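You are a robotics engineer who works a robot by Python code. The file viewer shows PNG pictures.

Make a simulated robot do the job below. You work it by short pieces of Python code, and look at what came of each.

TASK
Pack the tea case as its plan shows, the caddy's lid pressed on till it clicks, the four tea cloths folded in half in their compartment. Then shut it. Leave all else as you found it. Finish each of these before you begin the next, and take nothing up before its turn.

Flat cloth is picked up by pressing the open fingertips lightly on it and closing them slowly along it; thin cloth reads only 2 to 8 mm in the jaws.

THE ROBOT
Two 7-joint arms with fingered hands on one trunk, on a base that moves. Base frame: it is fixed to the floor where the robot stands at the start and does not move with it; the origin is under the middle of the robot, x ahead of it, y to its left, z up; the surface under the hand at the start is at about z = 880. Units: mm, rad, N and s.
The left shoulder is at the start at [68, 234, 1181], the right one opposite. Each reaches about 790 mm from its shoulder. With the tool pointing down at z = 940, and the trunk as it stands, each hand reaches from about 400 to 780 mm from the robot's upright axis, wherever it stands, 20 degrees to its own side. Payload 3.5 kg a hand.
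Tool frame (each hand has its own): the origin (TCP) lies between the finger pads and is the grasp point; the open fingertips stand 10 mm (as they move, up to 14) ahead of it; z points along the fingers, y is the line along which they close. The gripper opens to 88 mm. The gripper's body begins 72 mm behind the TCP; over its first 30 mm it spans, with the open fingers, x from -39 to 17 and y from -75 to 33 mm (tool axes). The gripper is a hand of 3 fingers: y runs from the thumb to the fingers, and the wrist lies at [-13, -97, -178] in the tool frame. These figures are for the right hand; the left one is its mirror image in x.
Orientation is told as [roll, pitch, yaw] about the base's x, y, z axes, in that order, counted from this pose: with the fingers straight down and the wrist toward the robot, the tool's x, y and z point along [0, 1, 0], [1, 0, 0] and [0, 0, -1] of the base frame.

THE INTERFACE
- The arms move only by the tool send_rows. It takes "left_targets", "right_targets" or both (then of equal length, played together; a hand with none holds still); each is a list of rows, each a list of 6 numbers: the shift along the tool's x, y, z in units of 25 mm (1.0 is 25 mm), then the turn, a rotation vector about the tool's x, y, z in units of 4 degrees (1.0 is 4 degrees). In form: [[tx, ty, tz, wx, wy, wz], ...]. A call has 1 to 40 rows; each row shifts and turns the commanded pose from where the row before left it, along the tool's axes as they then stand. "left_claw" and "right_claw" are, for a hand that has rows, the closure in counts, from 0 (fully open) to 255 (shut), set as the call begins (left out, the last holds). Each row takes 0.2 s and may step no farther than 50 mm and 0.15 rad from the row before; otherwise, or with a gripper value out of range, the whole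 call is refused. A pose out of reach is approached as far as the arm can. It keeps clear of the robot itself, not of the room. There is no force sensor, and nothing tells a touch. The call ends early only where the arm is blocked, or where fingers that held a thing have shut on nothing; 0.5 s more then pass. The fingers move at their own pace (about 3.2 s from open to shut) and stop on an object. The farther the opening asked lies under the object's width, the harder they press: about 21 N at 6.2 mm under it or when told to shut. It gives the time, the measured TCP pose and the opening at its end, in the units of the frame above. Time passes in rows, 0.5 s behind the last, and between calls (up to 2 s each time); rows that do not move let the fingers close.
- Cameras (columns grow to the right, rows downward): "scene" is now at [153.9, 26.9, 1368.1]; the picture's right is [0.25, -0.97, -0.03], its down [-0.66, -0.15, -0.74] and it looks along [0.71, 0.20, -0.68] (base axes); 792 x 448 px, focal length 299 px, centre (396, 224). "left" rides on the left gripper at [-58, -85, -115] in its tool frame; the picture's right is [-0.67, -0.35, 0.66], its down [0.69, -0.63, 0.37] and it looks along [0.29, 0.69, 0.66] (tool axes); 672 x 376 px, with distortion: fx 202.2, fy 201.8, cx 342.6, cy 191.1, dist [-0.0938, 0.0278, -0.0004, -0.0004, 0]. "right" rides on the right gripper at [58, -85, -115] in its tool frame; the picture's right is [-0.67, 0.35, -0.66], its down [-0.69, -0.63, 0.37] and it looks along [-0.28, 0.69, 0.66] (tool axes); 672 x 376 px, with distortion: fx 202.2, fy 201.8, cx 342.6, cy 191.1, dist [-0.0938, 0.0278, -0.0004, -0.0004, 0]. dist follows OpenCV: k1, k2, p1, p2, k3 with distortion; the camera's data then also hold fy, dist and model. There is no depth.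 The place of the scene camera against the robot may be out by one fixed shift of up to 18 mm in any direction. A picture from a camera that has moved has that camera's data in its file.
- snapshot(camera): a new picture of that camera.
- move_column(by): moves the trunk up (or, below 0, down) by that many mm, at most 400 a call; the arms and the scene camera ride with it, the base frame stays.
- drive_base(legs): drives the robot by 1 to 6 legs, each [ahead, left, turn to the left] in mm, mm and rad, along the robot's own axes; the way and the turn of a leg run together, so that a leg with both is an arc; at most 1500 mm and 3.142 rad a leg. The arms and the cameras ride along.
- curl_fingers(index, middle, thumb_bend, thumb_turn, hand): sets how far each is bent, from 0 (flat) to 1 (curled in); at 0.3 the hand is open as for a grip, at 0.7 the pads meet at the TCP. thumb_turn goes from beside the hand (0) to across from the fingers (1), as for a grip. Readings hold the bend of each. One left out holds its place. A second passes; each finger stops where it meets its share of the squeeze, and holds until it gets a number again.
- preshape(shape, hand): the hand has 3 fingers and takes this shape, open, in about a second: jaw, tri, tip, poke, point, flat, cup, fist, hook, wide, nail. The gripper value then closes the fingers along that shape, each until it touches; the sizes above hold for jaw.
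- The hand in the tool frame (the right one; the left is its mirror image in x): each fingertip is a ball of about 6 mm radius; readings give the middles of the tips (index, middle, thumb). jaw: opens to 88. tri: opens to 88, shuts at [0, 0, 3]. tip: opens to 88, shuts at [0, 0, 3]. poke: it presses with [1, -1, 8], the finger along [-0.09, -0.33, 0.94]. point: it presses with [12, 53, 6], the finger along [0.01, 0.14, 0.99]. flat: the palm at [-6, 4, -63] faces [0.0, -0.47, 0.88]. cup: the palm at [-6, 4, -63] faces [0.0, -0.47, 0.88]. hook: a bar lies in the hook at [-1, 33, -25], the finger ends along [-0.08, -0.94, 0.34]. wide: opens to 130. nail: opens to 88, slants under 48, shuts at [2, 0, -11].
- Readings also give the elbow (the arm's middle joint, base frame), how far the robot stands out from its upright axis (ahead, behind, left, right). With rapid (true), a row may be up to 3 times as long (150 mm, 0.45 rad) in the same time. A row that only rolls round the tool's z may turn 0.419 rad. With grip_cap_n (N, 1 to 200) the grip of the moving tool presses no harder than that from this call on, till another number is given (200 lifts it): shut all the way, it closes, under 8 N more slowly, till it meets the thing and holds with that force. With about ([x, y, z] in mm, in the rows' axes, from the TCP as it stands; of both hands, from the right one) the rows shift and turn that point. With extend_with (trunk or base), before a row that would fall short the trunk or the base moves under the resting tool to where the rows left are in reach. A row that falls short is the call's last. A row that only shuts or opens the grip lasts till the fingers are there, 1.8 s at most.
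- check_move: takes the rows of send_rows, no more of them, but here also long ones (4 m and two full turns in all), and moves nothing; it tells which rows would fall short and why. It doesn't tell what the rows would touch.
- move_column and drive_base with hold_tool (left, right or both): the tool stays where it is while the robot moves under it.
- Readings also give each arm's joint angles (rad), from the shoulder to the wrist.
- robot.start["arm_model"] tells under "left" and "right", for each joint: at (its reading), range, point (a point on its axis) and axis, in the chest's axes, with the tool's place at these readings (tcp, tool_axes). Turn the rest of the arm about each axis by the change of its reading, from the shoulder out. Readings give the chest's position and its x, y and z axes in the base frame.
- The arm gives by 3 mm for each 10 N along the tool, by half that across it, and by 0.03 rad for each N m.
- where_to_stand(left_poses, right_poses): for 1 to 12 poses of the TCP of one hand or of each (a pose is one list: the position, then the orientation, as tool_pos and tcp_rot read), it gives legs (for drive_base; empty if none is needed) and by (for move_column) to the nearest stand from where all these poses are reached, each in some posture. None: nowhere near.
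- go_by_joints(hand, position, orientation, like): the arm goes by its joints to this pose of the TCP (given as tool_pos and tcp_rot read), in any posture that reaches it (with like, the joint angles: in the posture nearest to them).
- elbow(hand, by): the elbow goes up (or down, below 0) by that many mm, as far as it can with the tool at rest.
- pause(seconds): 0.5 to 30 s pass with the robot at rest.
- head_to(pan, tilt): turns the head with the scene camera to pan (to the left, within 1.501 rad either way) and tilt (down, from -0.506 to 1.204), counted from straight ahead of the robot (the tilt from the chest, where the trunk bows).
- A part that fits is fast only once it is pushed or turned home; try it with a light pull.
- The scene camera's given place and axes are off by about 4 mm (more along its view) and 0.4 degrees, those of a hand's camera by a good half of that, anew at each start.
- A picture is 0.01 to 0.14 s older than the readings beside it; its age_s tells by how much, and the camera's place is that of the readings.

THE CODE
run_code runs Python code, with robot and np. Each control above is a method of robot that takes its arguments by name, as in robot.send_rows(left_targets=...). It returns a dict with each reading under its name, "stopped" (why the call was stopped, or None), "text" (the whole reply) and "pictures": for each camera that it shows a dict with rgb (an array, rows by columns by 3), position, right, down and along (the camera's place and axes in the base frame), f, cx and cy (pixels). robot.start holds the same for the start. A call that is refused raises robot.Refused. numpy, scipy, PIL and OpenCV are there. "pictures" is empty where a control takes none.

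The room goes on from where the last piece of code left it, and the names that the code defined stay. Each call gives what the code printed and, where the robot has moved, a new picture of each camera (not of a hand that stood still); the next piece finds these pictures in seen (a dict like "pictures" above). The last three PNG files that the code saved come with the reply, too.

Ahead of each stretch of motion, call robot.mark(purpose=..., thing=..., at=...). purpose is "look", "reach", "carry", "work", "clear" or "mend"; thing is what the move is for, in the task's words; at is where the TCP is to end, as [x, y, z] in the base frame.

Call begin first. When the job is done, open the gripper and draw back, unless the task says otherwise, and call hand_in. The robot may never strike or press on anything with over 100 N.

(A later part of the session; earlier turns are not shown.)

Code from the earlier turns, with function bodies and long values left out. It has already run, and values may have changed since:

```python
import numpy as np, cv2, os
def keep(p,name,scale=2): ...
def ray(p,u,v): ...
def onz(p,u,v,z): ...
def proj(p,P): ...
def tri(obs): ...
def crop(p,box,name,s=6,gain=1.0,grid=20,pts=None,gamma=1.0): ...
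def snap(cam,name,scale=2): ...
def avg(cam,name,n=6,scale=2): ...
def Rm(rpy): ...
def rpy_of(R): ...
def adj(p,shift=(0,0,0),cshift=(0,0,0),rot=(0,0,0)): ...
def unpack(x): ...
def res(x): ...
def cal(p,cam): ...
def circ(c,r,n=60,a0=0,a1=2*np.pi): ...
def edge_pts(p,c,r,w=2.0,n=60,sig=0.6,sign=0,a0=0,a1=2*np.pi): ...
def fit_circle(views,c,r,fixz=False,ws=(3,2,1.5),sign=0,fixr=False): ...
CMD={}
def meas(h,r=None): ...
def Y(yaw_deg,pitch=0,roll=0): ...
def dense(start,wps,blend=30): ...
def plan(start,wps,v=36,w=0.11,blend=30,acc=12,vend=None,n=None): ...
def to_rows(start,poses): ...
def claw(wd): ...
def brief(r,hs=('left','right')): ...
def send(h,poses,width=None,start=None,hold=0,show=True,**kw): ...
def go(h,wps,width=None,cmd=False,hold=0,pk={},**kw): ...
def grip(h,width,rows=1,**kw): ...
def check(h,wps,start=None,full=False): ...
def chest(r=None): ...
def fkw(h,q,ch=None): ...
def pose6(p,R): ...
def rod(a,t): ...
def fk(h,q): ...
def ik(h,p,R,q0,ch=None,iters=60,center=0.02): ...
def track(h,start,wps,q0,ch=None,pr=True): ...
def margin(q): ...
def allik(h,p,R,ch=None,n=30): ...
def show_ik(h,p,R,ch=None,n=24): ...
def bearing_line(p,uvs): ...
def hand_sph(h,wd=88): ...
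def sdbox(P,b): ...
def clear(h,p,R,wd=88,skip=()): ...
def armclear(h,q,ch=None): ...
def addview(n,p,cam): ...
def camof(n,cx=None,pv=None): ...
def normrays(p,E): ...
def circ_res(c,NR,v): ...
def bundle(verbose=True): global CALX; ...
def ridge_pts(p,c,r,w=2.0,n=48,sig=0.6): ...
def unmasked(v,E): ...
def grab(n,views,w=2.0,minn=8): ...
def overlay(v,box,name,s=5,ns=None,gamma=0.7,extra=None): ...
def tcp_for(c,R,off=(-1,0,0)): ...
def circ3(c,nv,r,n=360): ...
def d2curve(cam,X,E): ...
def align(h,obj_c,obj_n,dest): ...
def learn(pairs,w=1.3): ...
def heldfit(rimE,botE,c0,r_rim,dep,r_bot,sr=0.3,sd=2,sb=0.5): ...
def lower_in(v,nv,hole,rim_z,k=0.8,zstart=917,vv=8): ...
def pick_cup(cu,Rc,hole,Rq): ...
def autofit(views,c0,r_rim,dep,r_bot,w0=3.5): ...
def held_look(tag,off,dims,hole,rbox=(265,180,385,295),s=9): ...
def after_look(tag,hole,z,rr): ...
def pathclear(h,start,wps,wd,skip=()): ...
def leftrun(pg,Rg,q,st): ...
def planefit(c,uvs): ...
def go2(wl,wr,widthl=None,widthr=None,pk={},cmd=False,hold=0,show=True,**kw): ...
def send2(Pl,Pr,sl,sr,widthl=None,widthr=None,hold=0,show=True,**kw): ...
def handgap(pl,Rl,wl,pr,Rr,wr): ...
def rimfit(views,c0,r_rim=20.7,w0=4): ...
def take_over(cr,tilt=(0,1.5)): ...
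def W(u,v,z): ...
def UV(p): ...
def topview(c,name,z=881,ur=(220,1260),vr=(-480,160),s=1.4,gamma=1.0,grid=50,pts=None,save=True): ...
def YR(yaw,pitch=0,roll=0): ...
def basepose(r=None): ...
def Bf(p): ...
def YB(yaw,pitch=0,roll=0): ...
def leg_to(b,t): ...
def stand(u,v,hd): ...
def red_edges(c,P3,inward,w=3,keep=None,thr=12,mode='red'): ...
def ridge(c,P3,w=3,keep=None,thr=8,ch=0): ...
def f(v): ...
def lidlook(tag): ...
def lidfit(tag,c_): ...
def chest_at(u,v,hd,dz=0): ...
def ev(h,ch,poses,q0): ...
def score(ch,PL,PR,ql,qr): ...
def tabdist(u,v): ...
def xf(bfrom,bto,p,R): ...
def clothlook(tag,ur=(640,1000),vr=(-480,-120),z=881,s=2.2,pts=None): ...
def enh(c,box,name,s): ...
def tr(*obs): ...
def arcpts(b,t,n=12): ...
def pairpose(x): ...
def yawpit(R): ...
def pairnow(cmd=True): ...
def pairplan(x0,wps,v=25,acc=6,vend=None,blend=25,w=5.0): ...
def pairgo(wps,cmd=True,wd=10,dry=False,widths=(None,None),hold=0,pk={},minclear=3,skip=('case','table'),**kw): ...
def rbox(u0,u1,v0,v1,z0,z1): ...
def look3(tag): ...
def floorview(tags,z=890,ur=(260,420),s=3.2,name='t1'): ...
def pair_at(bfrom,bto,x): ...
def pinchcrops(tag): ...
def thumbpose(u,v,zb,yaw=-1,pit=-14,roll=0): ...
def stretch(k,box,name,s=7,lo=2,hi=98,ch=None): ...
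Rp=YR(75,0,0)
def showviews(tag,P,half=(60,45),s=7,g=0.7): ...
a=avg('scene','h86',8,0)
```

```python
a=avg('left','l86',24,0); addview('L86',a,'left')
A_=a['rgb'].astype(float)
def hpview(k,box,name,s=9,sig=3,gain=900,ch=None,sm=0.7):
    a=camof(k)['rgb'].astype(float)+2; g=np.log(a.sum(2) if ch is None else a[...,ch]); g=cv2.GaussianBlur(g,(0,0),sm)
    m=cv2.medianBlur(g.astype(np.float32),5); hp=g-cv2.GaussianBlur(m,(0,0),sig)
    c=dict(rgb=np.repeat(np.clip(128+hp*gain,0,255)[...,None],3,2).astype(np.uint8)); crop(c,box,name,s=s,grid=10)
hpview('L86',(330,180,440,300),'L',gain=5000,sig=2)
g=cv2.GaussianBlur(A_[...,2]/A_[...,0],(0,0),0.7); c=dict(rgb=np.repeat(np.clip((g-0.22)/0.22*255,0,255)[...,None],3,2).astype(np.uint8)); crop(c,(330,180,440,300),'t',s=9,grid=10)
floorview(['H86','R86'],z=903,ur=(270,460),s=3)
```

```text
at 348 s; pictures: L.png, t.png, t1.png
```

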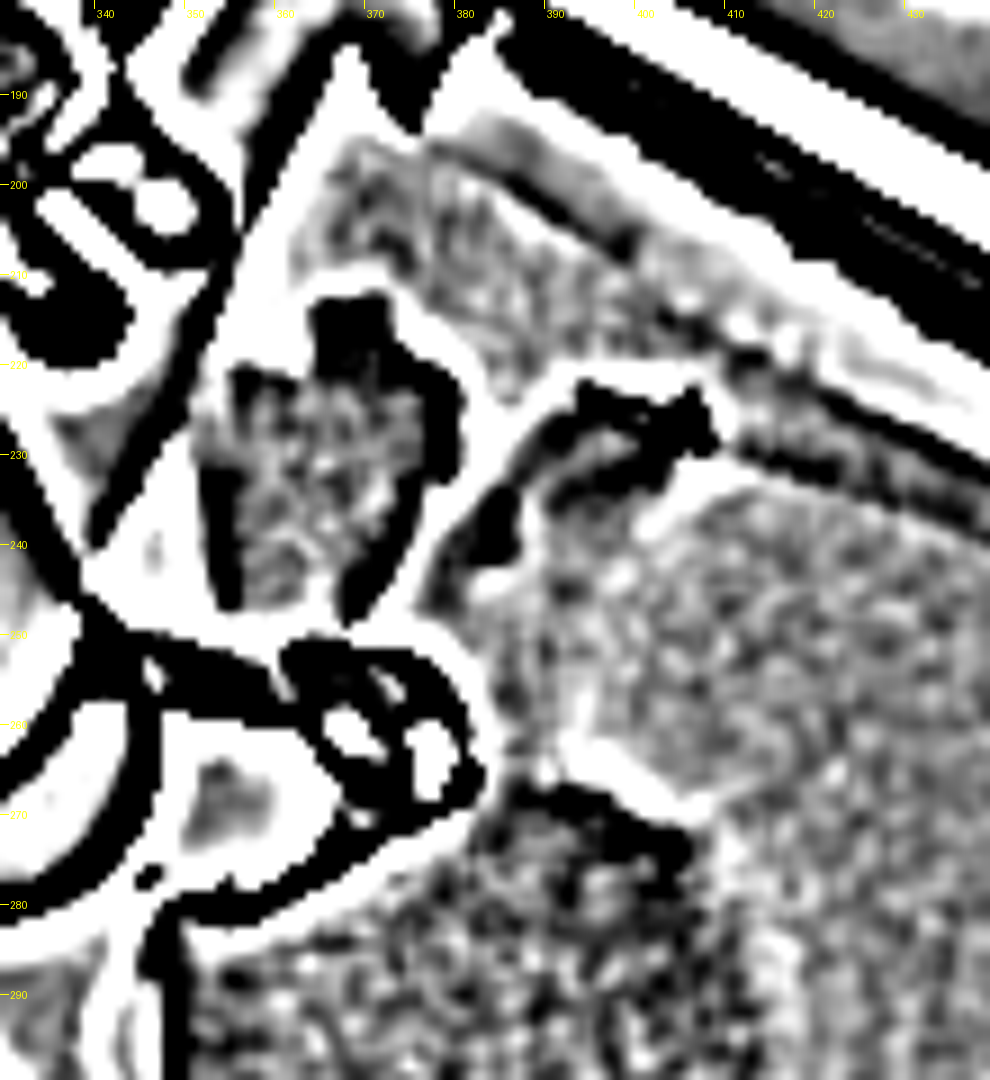

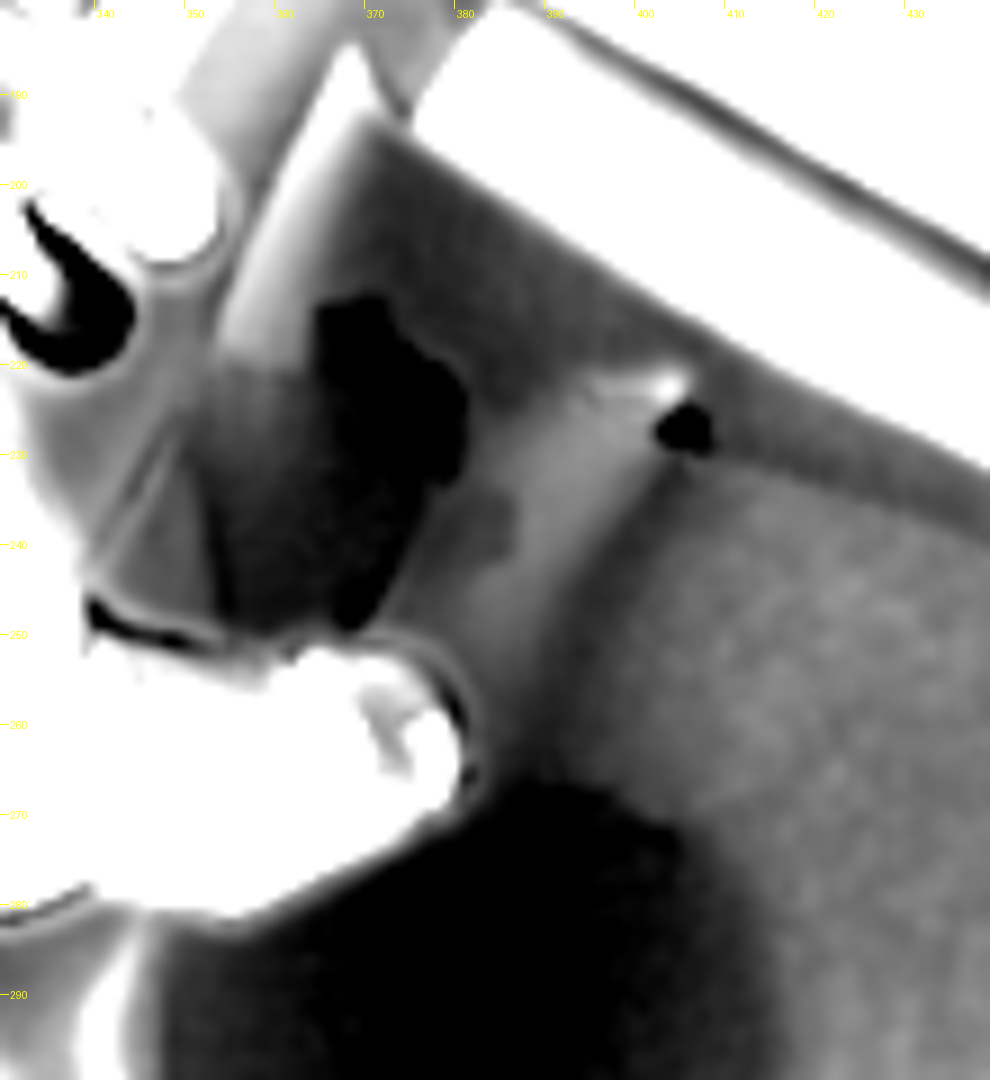

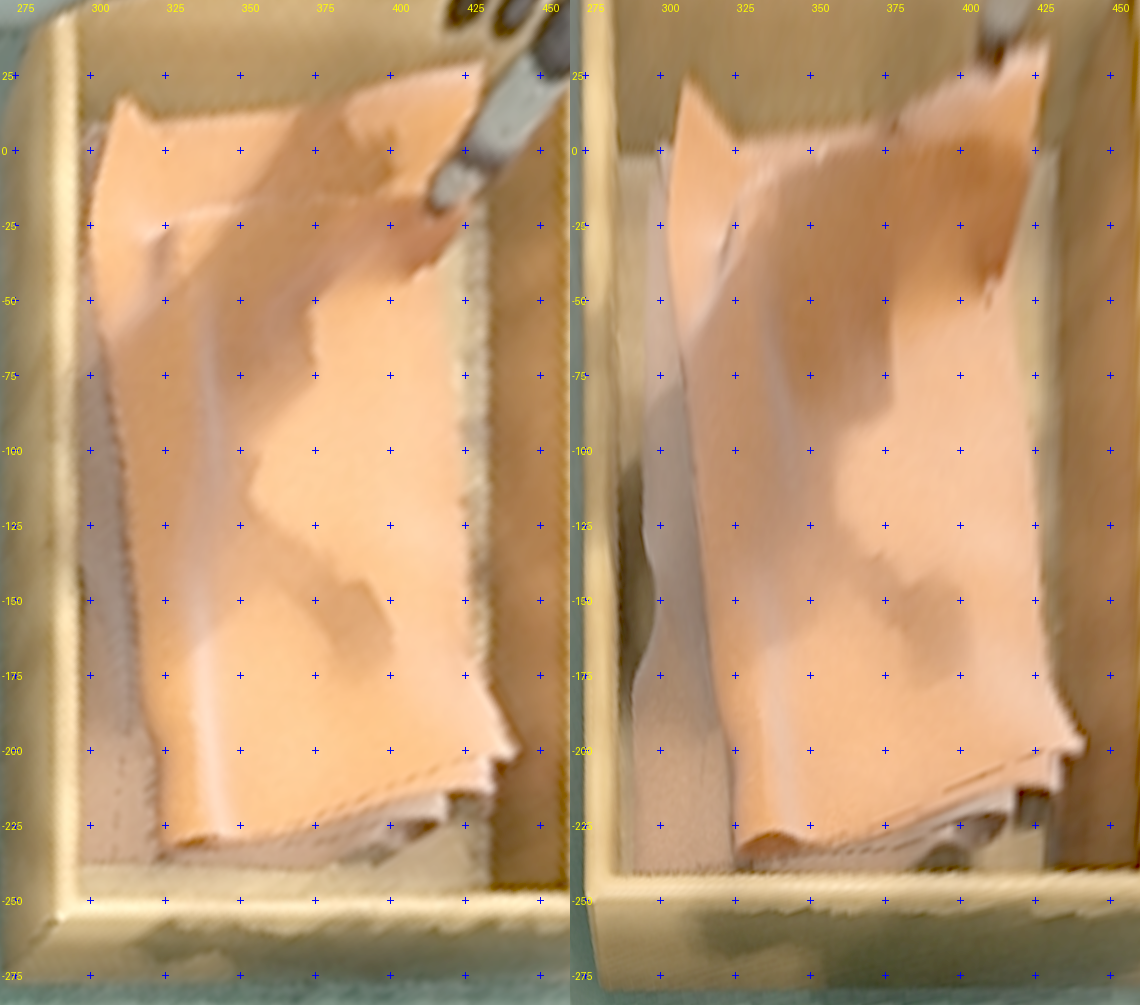

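```python
print('B',tr(('L86',394,222.5),('H86',288.5,200.5)))
tt20=np.array([[-5.2,16.2,3.5],[8.8,16.2,2.8],[0.6,-17.2,2.3]]); th=tt20[2]
B_=(78,-24,0)
q1,Rq=thumbpose(402,-62,925,*B_); q2,_=thumbpose(402,-56,901.5,*B_); q3,_=thumbpose(403,-19,902.5,*B_)
for p in (q1,q2,q3): print(UV(p).round(0),[UV(p+Rq@t).round(0).tolist() for t in tt20[:2]],{k:v for k,v in clear('left',p,Rq,20,('case','table')).items() if v<40},round(handgap(p,Rq,20,*CMD['right'],25)))
check('left',[(q1,Rq),(q2,Rq),(q3,Rq)],CMD['left'])
```

```text
B (array([411.6, -39.2, 923.2]), [1.9, 1.9])
[406. -48. 940.] [[414.0, -33.0, 943.0], [400.0, -30.0, 944.0]] {'w_div': 26.8} 78
[406. -42. 917.] [[414.0, -27.0, 920.0], [400.0, -24.0, 921.0]] {'w_div': 20.6, 'w_rear': 39.8} 83
[407.  -5. 918.] [[415.0, 10.0, 921.0], [401.0, 13.0, 922.0]] {'lid': 13.1, 'w_div': 19.6, 'w_rear': 3.2} 117
every row is in reach
left fingertips at the last pose, as now bent (base frame): [[416.0, -4.0, 925.0], [403.0, -1.0, 925.0], [399.0, -50.0, 905.0]]
at 348 s; pictures: scene
```

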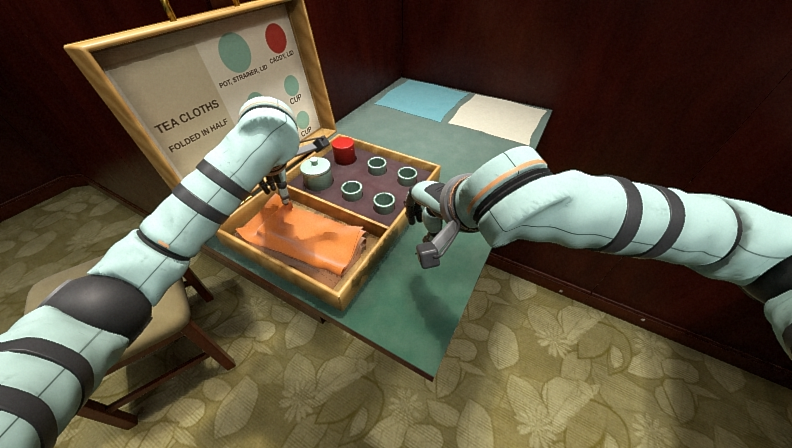

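```python
q1,_=thumbpose(402,-54,925,*B_); q2,_=thumbpose(402,-54,901.5,*B_); q3,_=thumbpose(403,-31,902,*B_)
robot.mark(purpose='mend',thing='tea cloth (orange): roll the crease out',at=list(q3))
r=go('left',[(q1,Rq,6),(q2,Rq)],cmd=True,width=20,pk=dict(v=14,acc=6,vend=4))
r=go('left',[(q3,Rq)],cmd=True,pk=dict(v=5,acc=3))
look3('87'); showviews('87',W(400,-25,910),half=(70,55),s=7,g=0.9)
```

```text
t 350.2 stopped None
 left pos [401.7, -62.5, 916.5] rot [-0.1, -23.7, 75.0] w 21.4 elbow [75.0, -119.0, 1012.0] q [1.0, 0.5, -0.78, 1.45, 0.67, -2.25, 2.31]
 chest [-50.6, -536.9, 1166.8] base [-58.6, -543.2, 0.458]
t 351.6 stopped None
 left pos [404.3, -39.1, 917.0] rot [-0.1, -23.7, 75.0] w 21.4 elbow [73.0, -106.0, 1024.0] q [1.02, 0.55, -0.81, 1.41, 0.69, -2.16, 2.28]
 chest [-50.5, -536.7, 1166.4] base [-58.6, -543.2, 0.458]
at 352 s; pictures: scene, left, H.png, L.png, R.png
```

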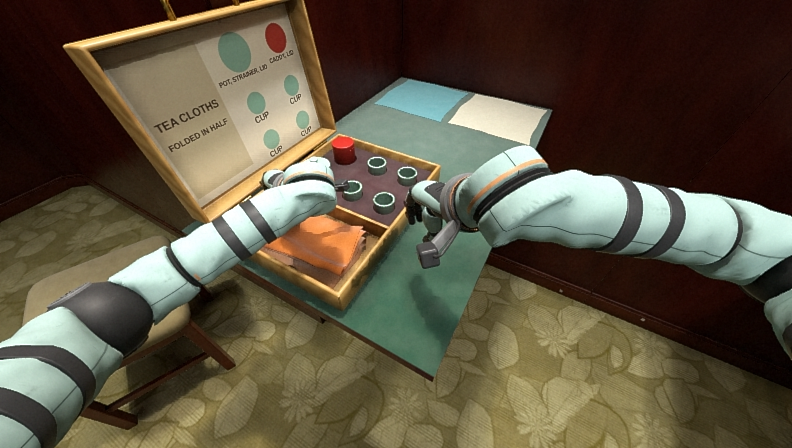

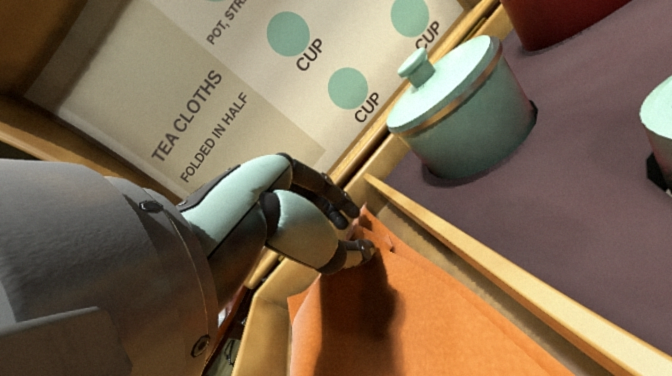

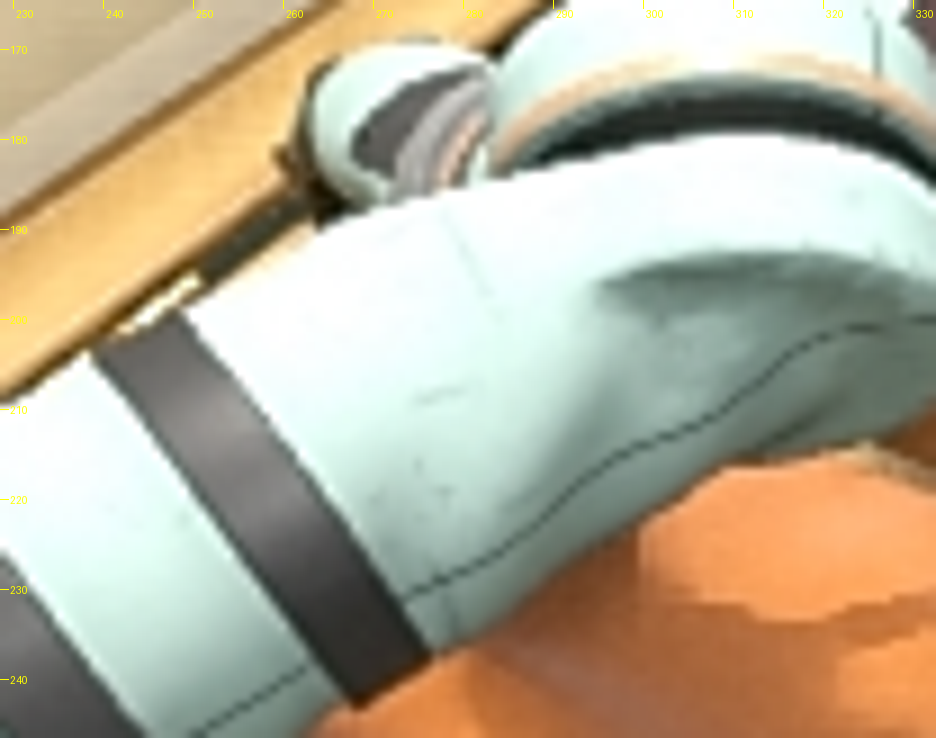

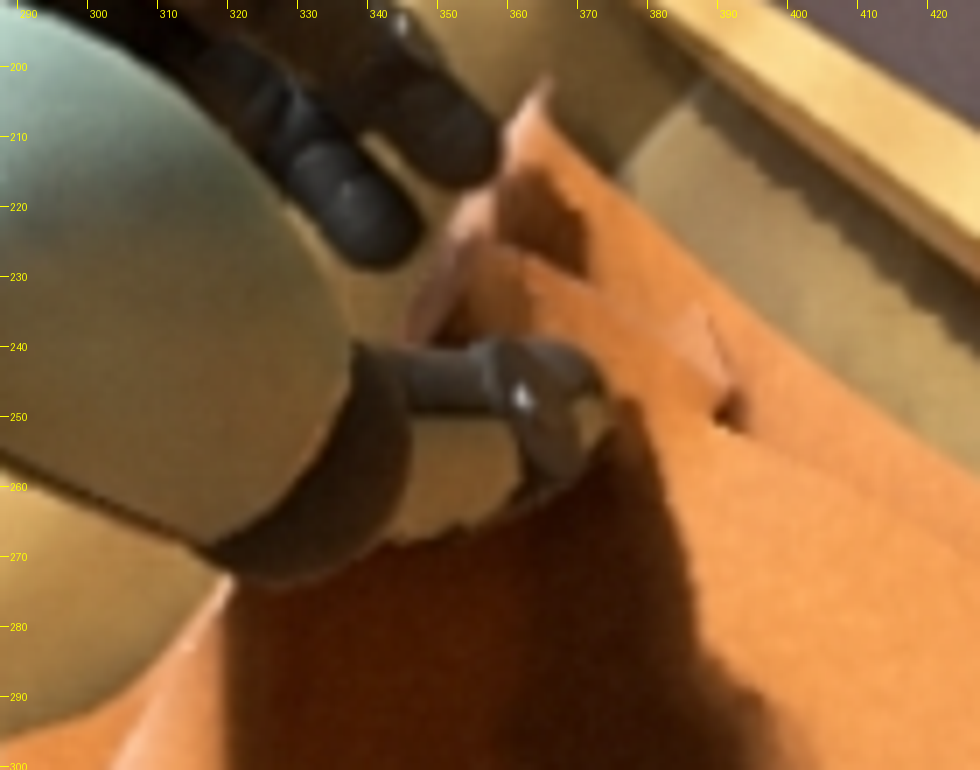

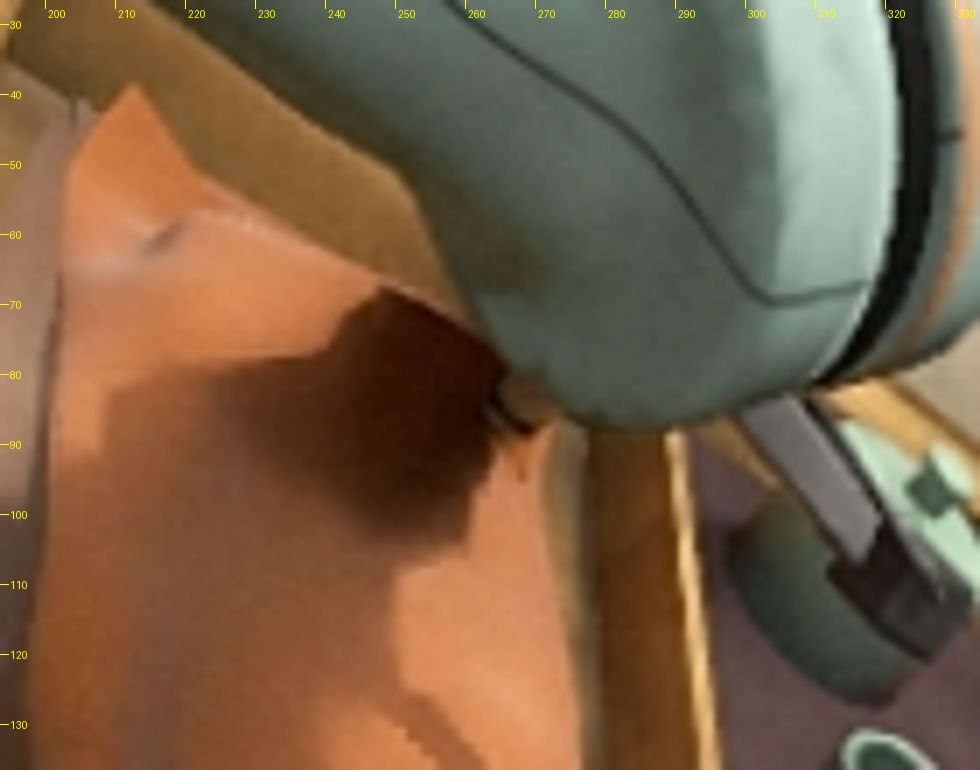

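```python
a=avg('left','l87',16,0); addview('L87',a,'left')
A_=a['rgb'].astype(float)
crop(camof('L87'),(340,195,420,275),'L',s=12,gamma=1.2,grid=10)
g=cv2.GaussianBlur(A_[...,2]/A_[...,0],(0,0),0.6); c=dict(rgb=np.repeat(np.clip((g-0.2)/0.28*255,0,255)[...,None],3,2).astype(np.uint8)); crop(c,(340,195,420,275),'t',s=12,grid=10)
for nm,u,v,z in [('hole',391,250,900),('tip',388,235,900),('tip',388,235,910),('e',372,231,908),('e2',359,224,912),('bc',366,201,909)]: print(nm,UV(onz(camof('L87'),u,v,z)).round(0))
```

```text
hole [416. -42. 900.]
tip [421. -29. 900.]
tip [423. -42. 910.]
e [415. -22. 908.]
e2 [410.  -7. 912.]
bc [427.  17. 909.]
at 352 s; pictures: L.png, t.png
```

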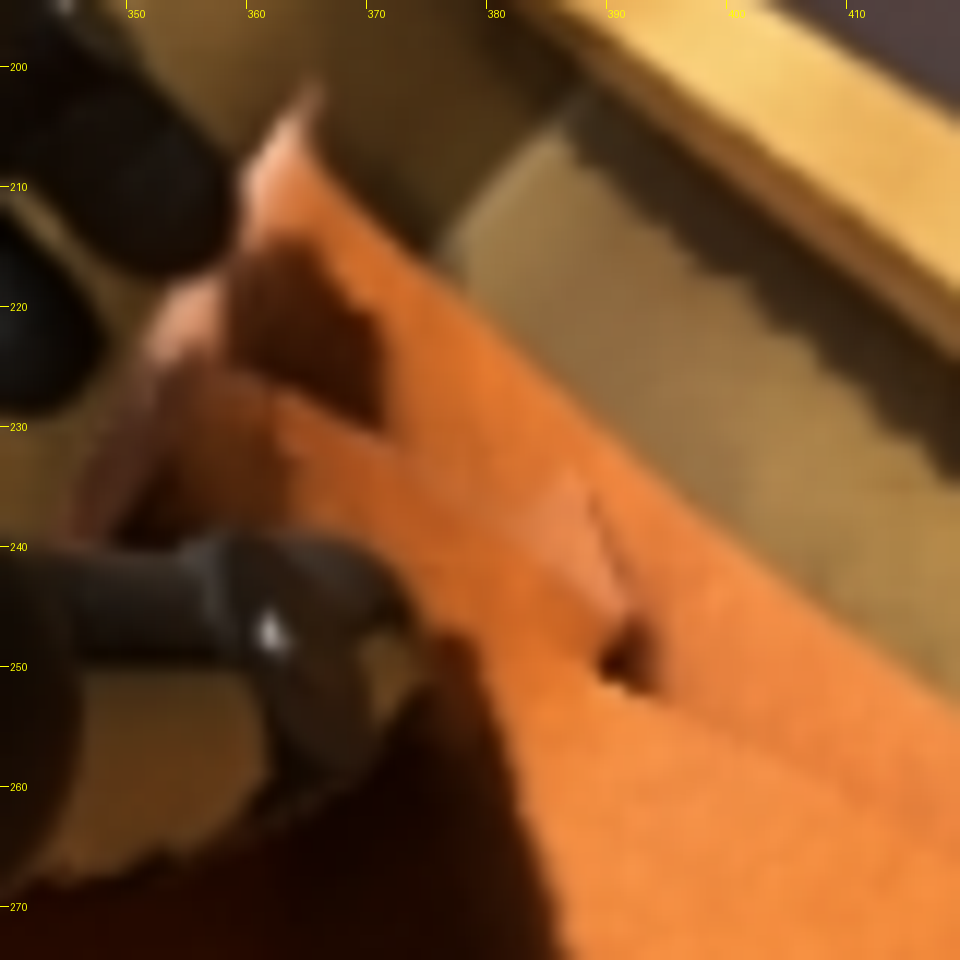

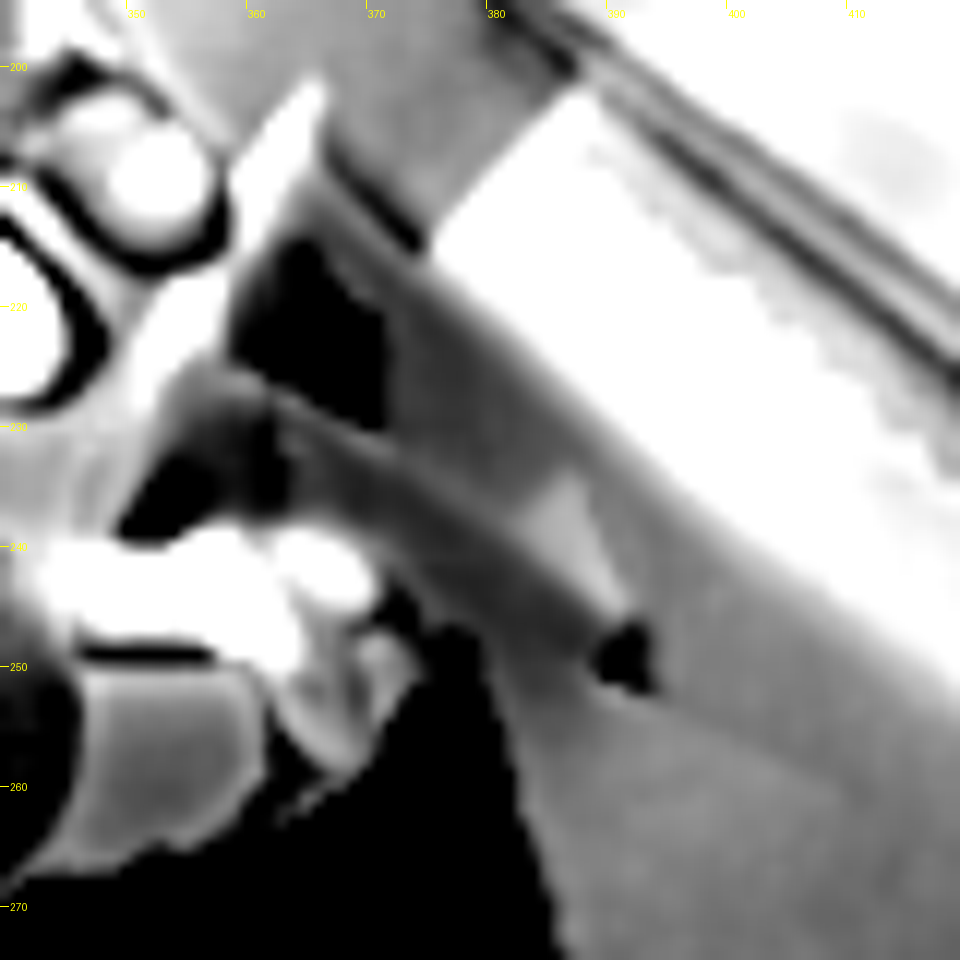

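```python
q4,_=thumbpose(404,-24,897.5,*B_); q5,_=thumbpose(404,-21,897.5,*B_)
robot.mark(purpose='mend',thing='tea cloth (orange): lay the pleat flat',at=list(q5))
r=go('left',[(q4,Rq,1),(q5,Rq)],cmd=True,pk=dict(v=5,acc=3))
look3('88'); showviews('88',W(400,-25,910),half=(70,55),s=7,g=0.9)
```

```text
t 352.9 stopped None
 left pos [405.7, -30.3, 913.4] rot [-0.1, -23.8, 75.0] w 20.6 elbow [72.0, -104.0, 1027.0] q [1.03, 0.56, -0.82, 1.39, 0.67, -2.11, 2.26]
 chest [-50.5, -537.4, 1166.4] base [-58.6, -543.3, 0.458]
at 353 s; pictures: scene, left, H.png, L.png, R.png
```

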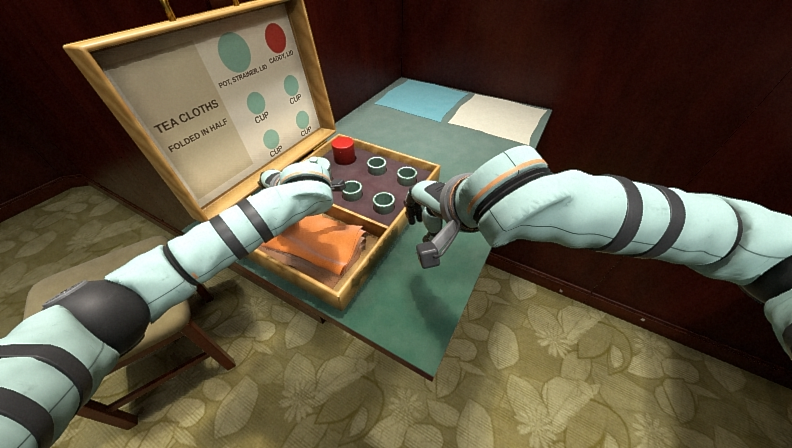

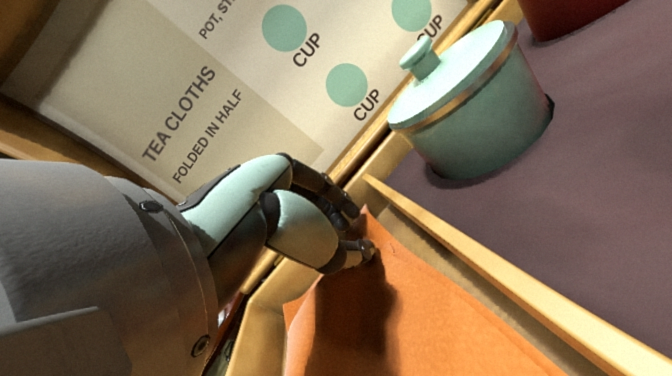

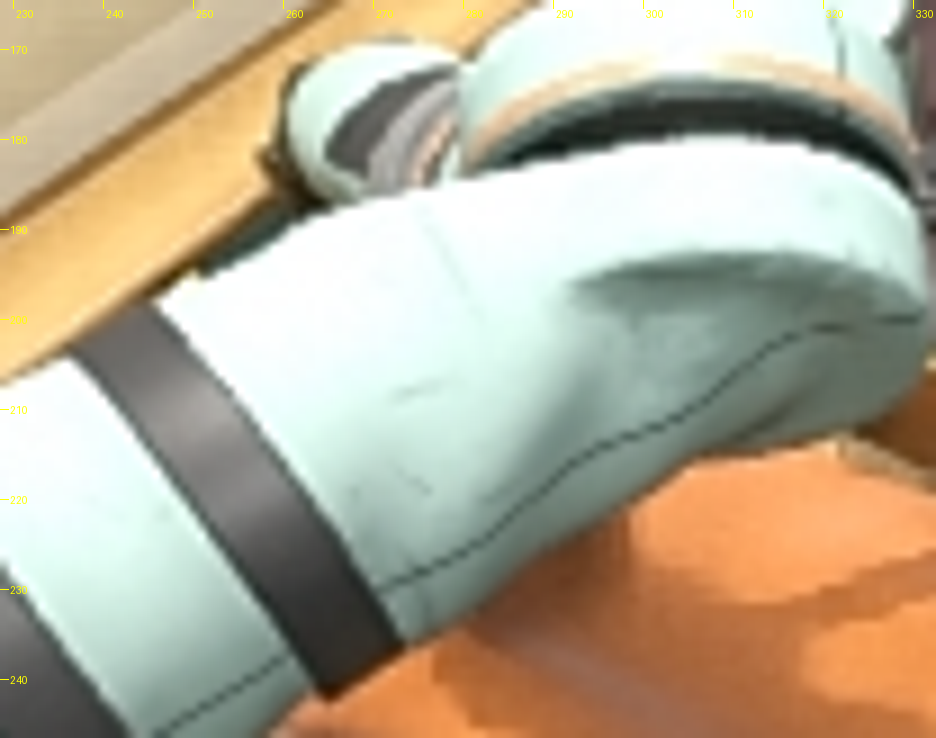

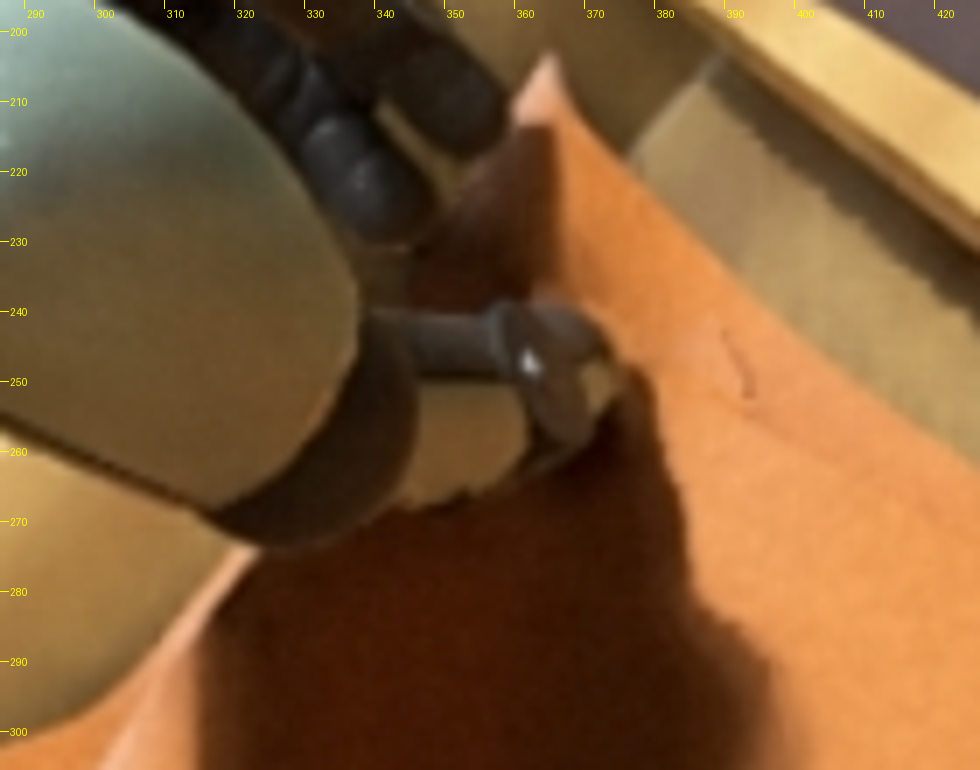

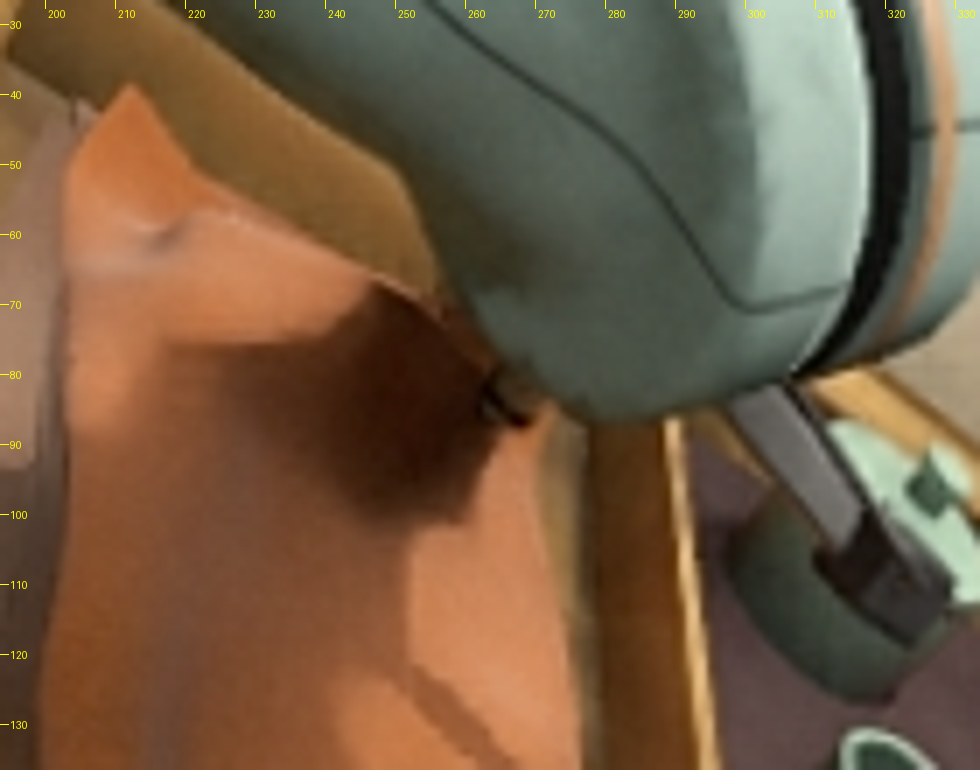

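```python
ql=[0.85,1.15,-0.56,1.75,1.55,-1.11,0.43]; qr=[1.58,0.15,-1.23,1.52,1.51,-2.39,2.68]
res=[]
for su in (640,680,720,760):
  for sv in (-675,-715):
    for hd in (20,30,40):
      for yl,yr in ((0,12),):
        PL=[(1085,-209,z,yl,p,0) for z,p in((1015,0),(889,0),(1090,-15))]; PR=[(1082,-388,z,yr,p,0) for z,p in((1015,0),(889,0),(1090,-15))]
        print(su,sv,hd,score(chest_at(su,sv,hd),PL,PR,ql,qr))
```

```text
640 -675 20 [(0, 0.71, 85, 409, 452, np.float64(1.39)), (0, 0.48, 134, 475, 510, np.float64(2.36))]
640 -675 30 [(0, 0.88, 75, 444, 489, np.float64(1.42)), (0, 0.37, 90, 438, 473, np.float64(2.32))]
640 -675 40 [(0, 0.92, 80, 484, 529, np.float64(1.4)), (0, 0.21, 50, 399, 433, np.float64(2.29))]
640 -715 20 [(0, 0.82, 88, 433, 474, np.float64(1.36)), (0, 0.33, 145, 513, 546, np.float64(2.21))]
640 -715 30 [(0, 1.0, 80, 467, 510, np.float64(1.4)), (0, 0.47, 113, 477, 509, np.float64(2.4))]
640 -715 40 [(0, 0.91, 89, 506, 549, np.float64(1.39)), (0, 0.29, 70, 437, 470, np.float64(2.33))]
680 -675 20 [(0, 0.57, 93, 379, 421, np.float64(1.35)), (0, 0.41, 99, 462, 496, np.float64(2.32))]
680 -675 30 [(0, 0.73, 74, 413, 457, np.float64(1.42)), (0, 0.24, 55, 427, 460, np.float64(2.29))]
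680 -675 40 [(0, 0.92, 71, 451, 496, np.float64(1.43)), (0, 0.13, 22, 390, 421, np.float64(2.2))]
680 -715 20 [(0, 0.69, 95, 406, 445, np.float64(1.32)), (0, 0.31, 127, 501, 532, np.float64(2.35))]
680 -715 30 [(0, 0.85, 77, 438, 479, np.float64(1.4)), (0, 0.33, 80, 466, 497, np.float64(2.3))]
680 -715 40 [(0, 1.04, 77, 475, 518, np.float64(1.41)), (0, 0.2, 38, 429, 459, np.float64(2.24))]
720 -675 20 [(0, 0.45, 106, 352, 392, np.float64(1.28)), (0, 0.28, 65, 453, 484, np.float64(2.3))]
720 -675 30 [(0, 0.59, 76, 383, 426, np.float64(1.41)), (0, 0.16, 27, 420, 449, np.float64(2.18))]
720 -675 40 [(0, 0.76, 67, 420, 464, np.float64(1.44)), (0, 0.08, 4, 385, 413, np.float64(2.06))]
720 -715 20 [(0, 0.58, 108, 381, 417, np.float64(1.25)), (0, 0.28, 94, 492, 521, np.float64(2.3))]
720 -715 30 [(0, 0.71, 79, 410, 450, np.float64(1.38)), (0, 0.24, 48, 460, 488, np.float64(2.26))]
720 -715 40 [(0, 0.89, 71, 446, 487, np.float64(1.42)), (0, 0.14, 17, 425, 451, np.float64(2.13))]
760 -675 20 [(0, 0.36, 127, 330, 364, np.float64(1.16)), (0, 0.2, 36, 446, 475, np.float64(2.2))]
760 -675 30 [(0, 0.47, 83, 356, 396, np.float64(1.37)), (0, 0.12, 11, 417, 443, np.float64(2.06))]
760 -675 40 [(0, 0.62, 66, 391, 434, np.float64(1.44)), (0, 0.0, 1, 385, 409, np.float64(1.88))]
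760 -715 20 [(0, 0.49, 131, 361, 392, np.float64(1.12)), (0, 0.25, 63, 486, 513, np.float64(2.27))]
760 -715 30 [(0, 0.59, 86, 385, 422, np.float64(1.34)), (0, 0.18, 26, 456, 481, np.float64(2.15))]
760 -715 40 [(0, 0.75, 70, 419, 458, np.float64(1.41)), (0, 0.11, 7, 424, 447, np.float64(1.98))]
at 353 s; pictures: none, as the robot has not moved
```

```python
S_W=stand(640,-690,30); b0=basepose()
xW=np.array([1092,-298,1015,-1.6,178,-3,9,0,0.])
x0=pair_at(S_W,b0,xW); print(x0.round(1))
(pl,Rl),(pr,Rr2)=pairpose(x0)
wl=[(W(405,-14,950),Rq,15),(W(412,-40,1000),YR(45,-12,0),25),(pl,Rl)]
wr=[(W(410,-320,1012),YR(40,-7,0),20),(pr,Rr2)]
Pl=plan(CMD['left'],wl,v=30,w=0.14,acc=10); n=len(Pl); Pr=plan(CMD['right'],wr,n=n-4); Pr=[CMD['right']]*4+Pr
print(n,min(handgap(a[0],a[1],50,b[0],b[1],50) for a,b in zip(Pl,Pr)))
m={}
for p,R in Pl[1:]:
    for k,x_ in clear('left',p,R,35,('case','table')).items(): m[k]=min(m.get(k,1e9),x_)
print(m,[UV(p).round().tolist() for p,R in Pl[:4]])
t=robot.check_move(left_targets=to_rows(CMD['left'],Pl),right_targets=to_rows(CMD['right'],Pr))['text']; print(t)
```

```text
[ 427.8 -157.8 1015.    -2.1  178.    -3.     9.     0.     0. ]
15 33.32386000169289
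{'lid': 15.6, 'handle': 113.2, 'wall': 153.6, 'back': 753.4, 'pot': 34.7, 'w_near': 102.4, 'w_div': 25.0, 'w_front': 113.3, 'w_rear': 11.3} [[407.0, -8.0, 920.0], [406.0, -11.0, 936.0], [406.0, -17.0, 955.0], [407.0, -22.0, 966.0]]
every row is in reach
left fingertips at the last pose, as now bent (base frame): [[440.0, -100.0, 1012.0], [440.0, -86.0, 1012.0], [408.0, -90.0, 1013.0]]
right fingertips at the last pose, as now bent (base frame): [[428.0, -263.0, 1012.0], [429.0, -277.0, 1012.0], [389.0, -271.0, 1012.0]]
at 353 s; pictures: scene
```

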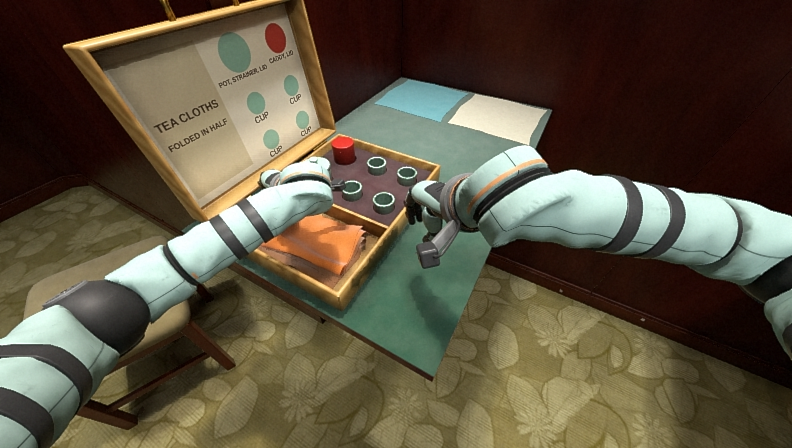

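```python
robot.mark(purpose='clear',thing='tea cloth (orange)',at=list(pl))
r=send2(Pl,Pr,CMD['left'],CMD['right'],None,50)
look3('89'); floorview(['L89','R89'],z=903,ur=(270,460),s=3)
showviews('89',W(390,-30,910),half=(70,55),s=7,g=0.9)
floorview(['L89','R89'],z=903,ur=(270,460),s=3)
```

```text
t 357.1 stopped None
 left pos [425.4, -92.8, 1015.5] rot [0.1, -0.3, -8.3] w 21.1 elbow [53.0, -51.0, 1111.0] q [1.2, 0.83, -0.64, 1.37, 1.64, -1.49, 0.46]
 right pos [409.3, -269.0, 1015.1] rot [-0.2, 0.0, 3.5] w 48.4 elbow [368.0, -571.1, 1175.0] q [1.65, 0.36, -1.19, 1.46, 1.68, -2.22, 2.51]
 chest [-50.7, -535.5, 1166.7] base [-58.6, -543.2, 0.458]
at 357 s; pictures: scene, right, left, L.png, R.png, t1.png
```

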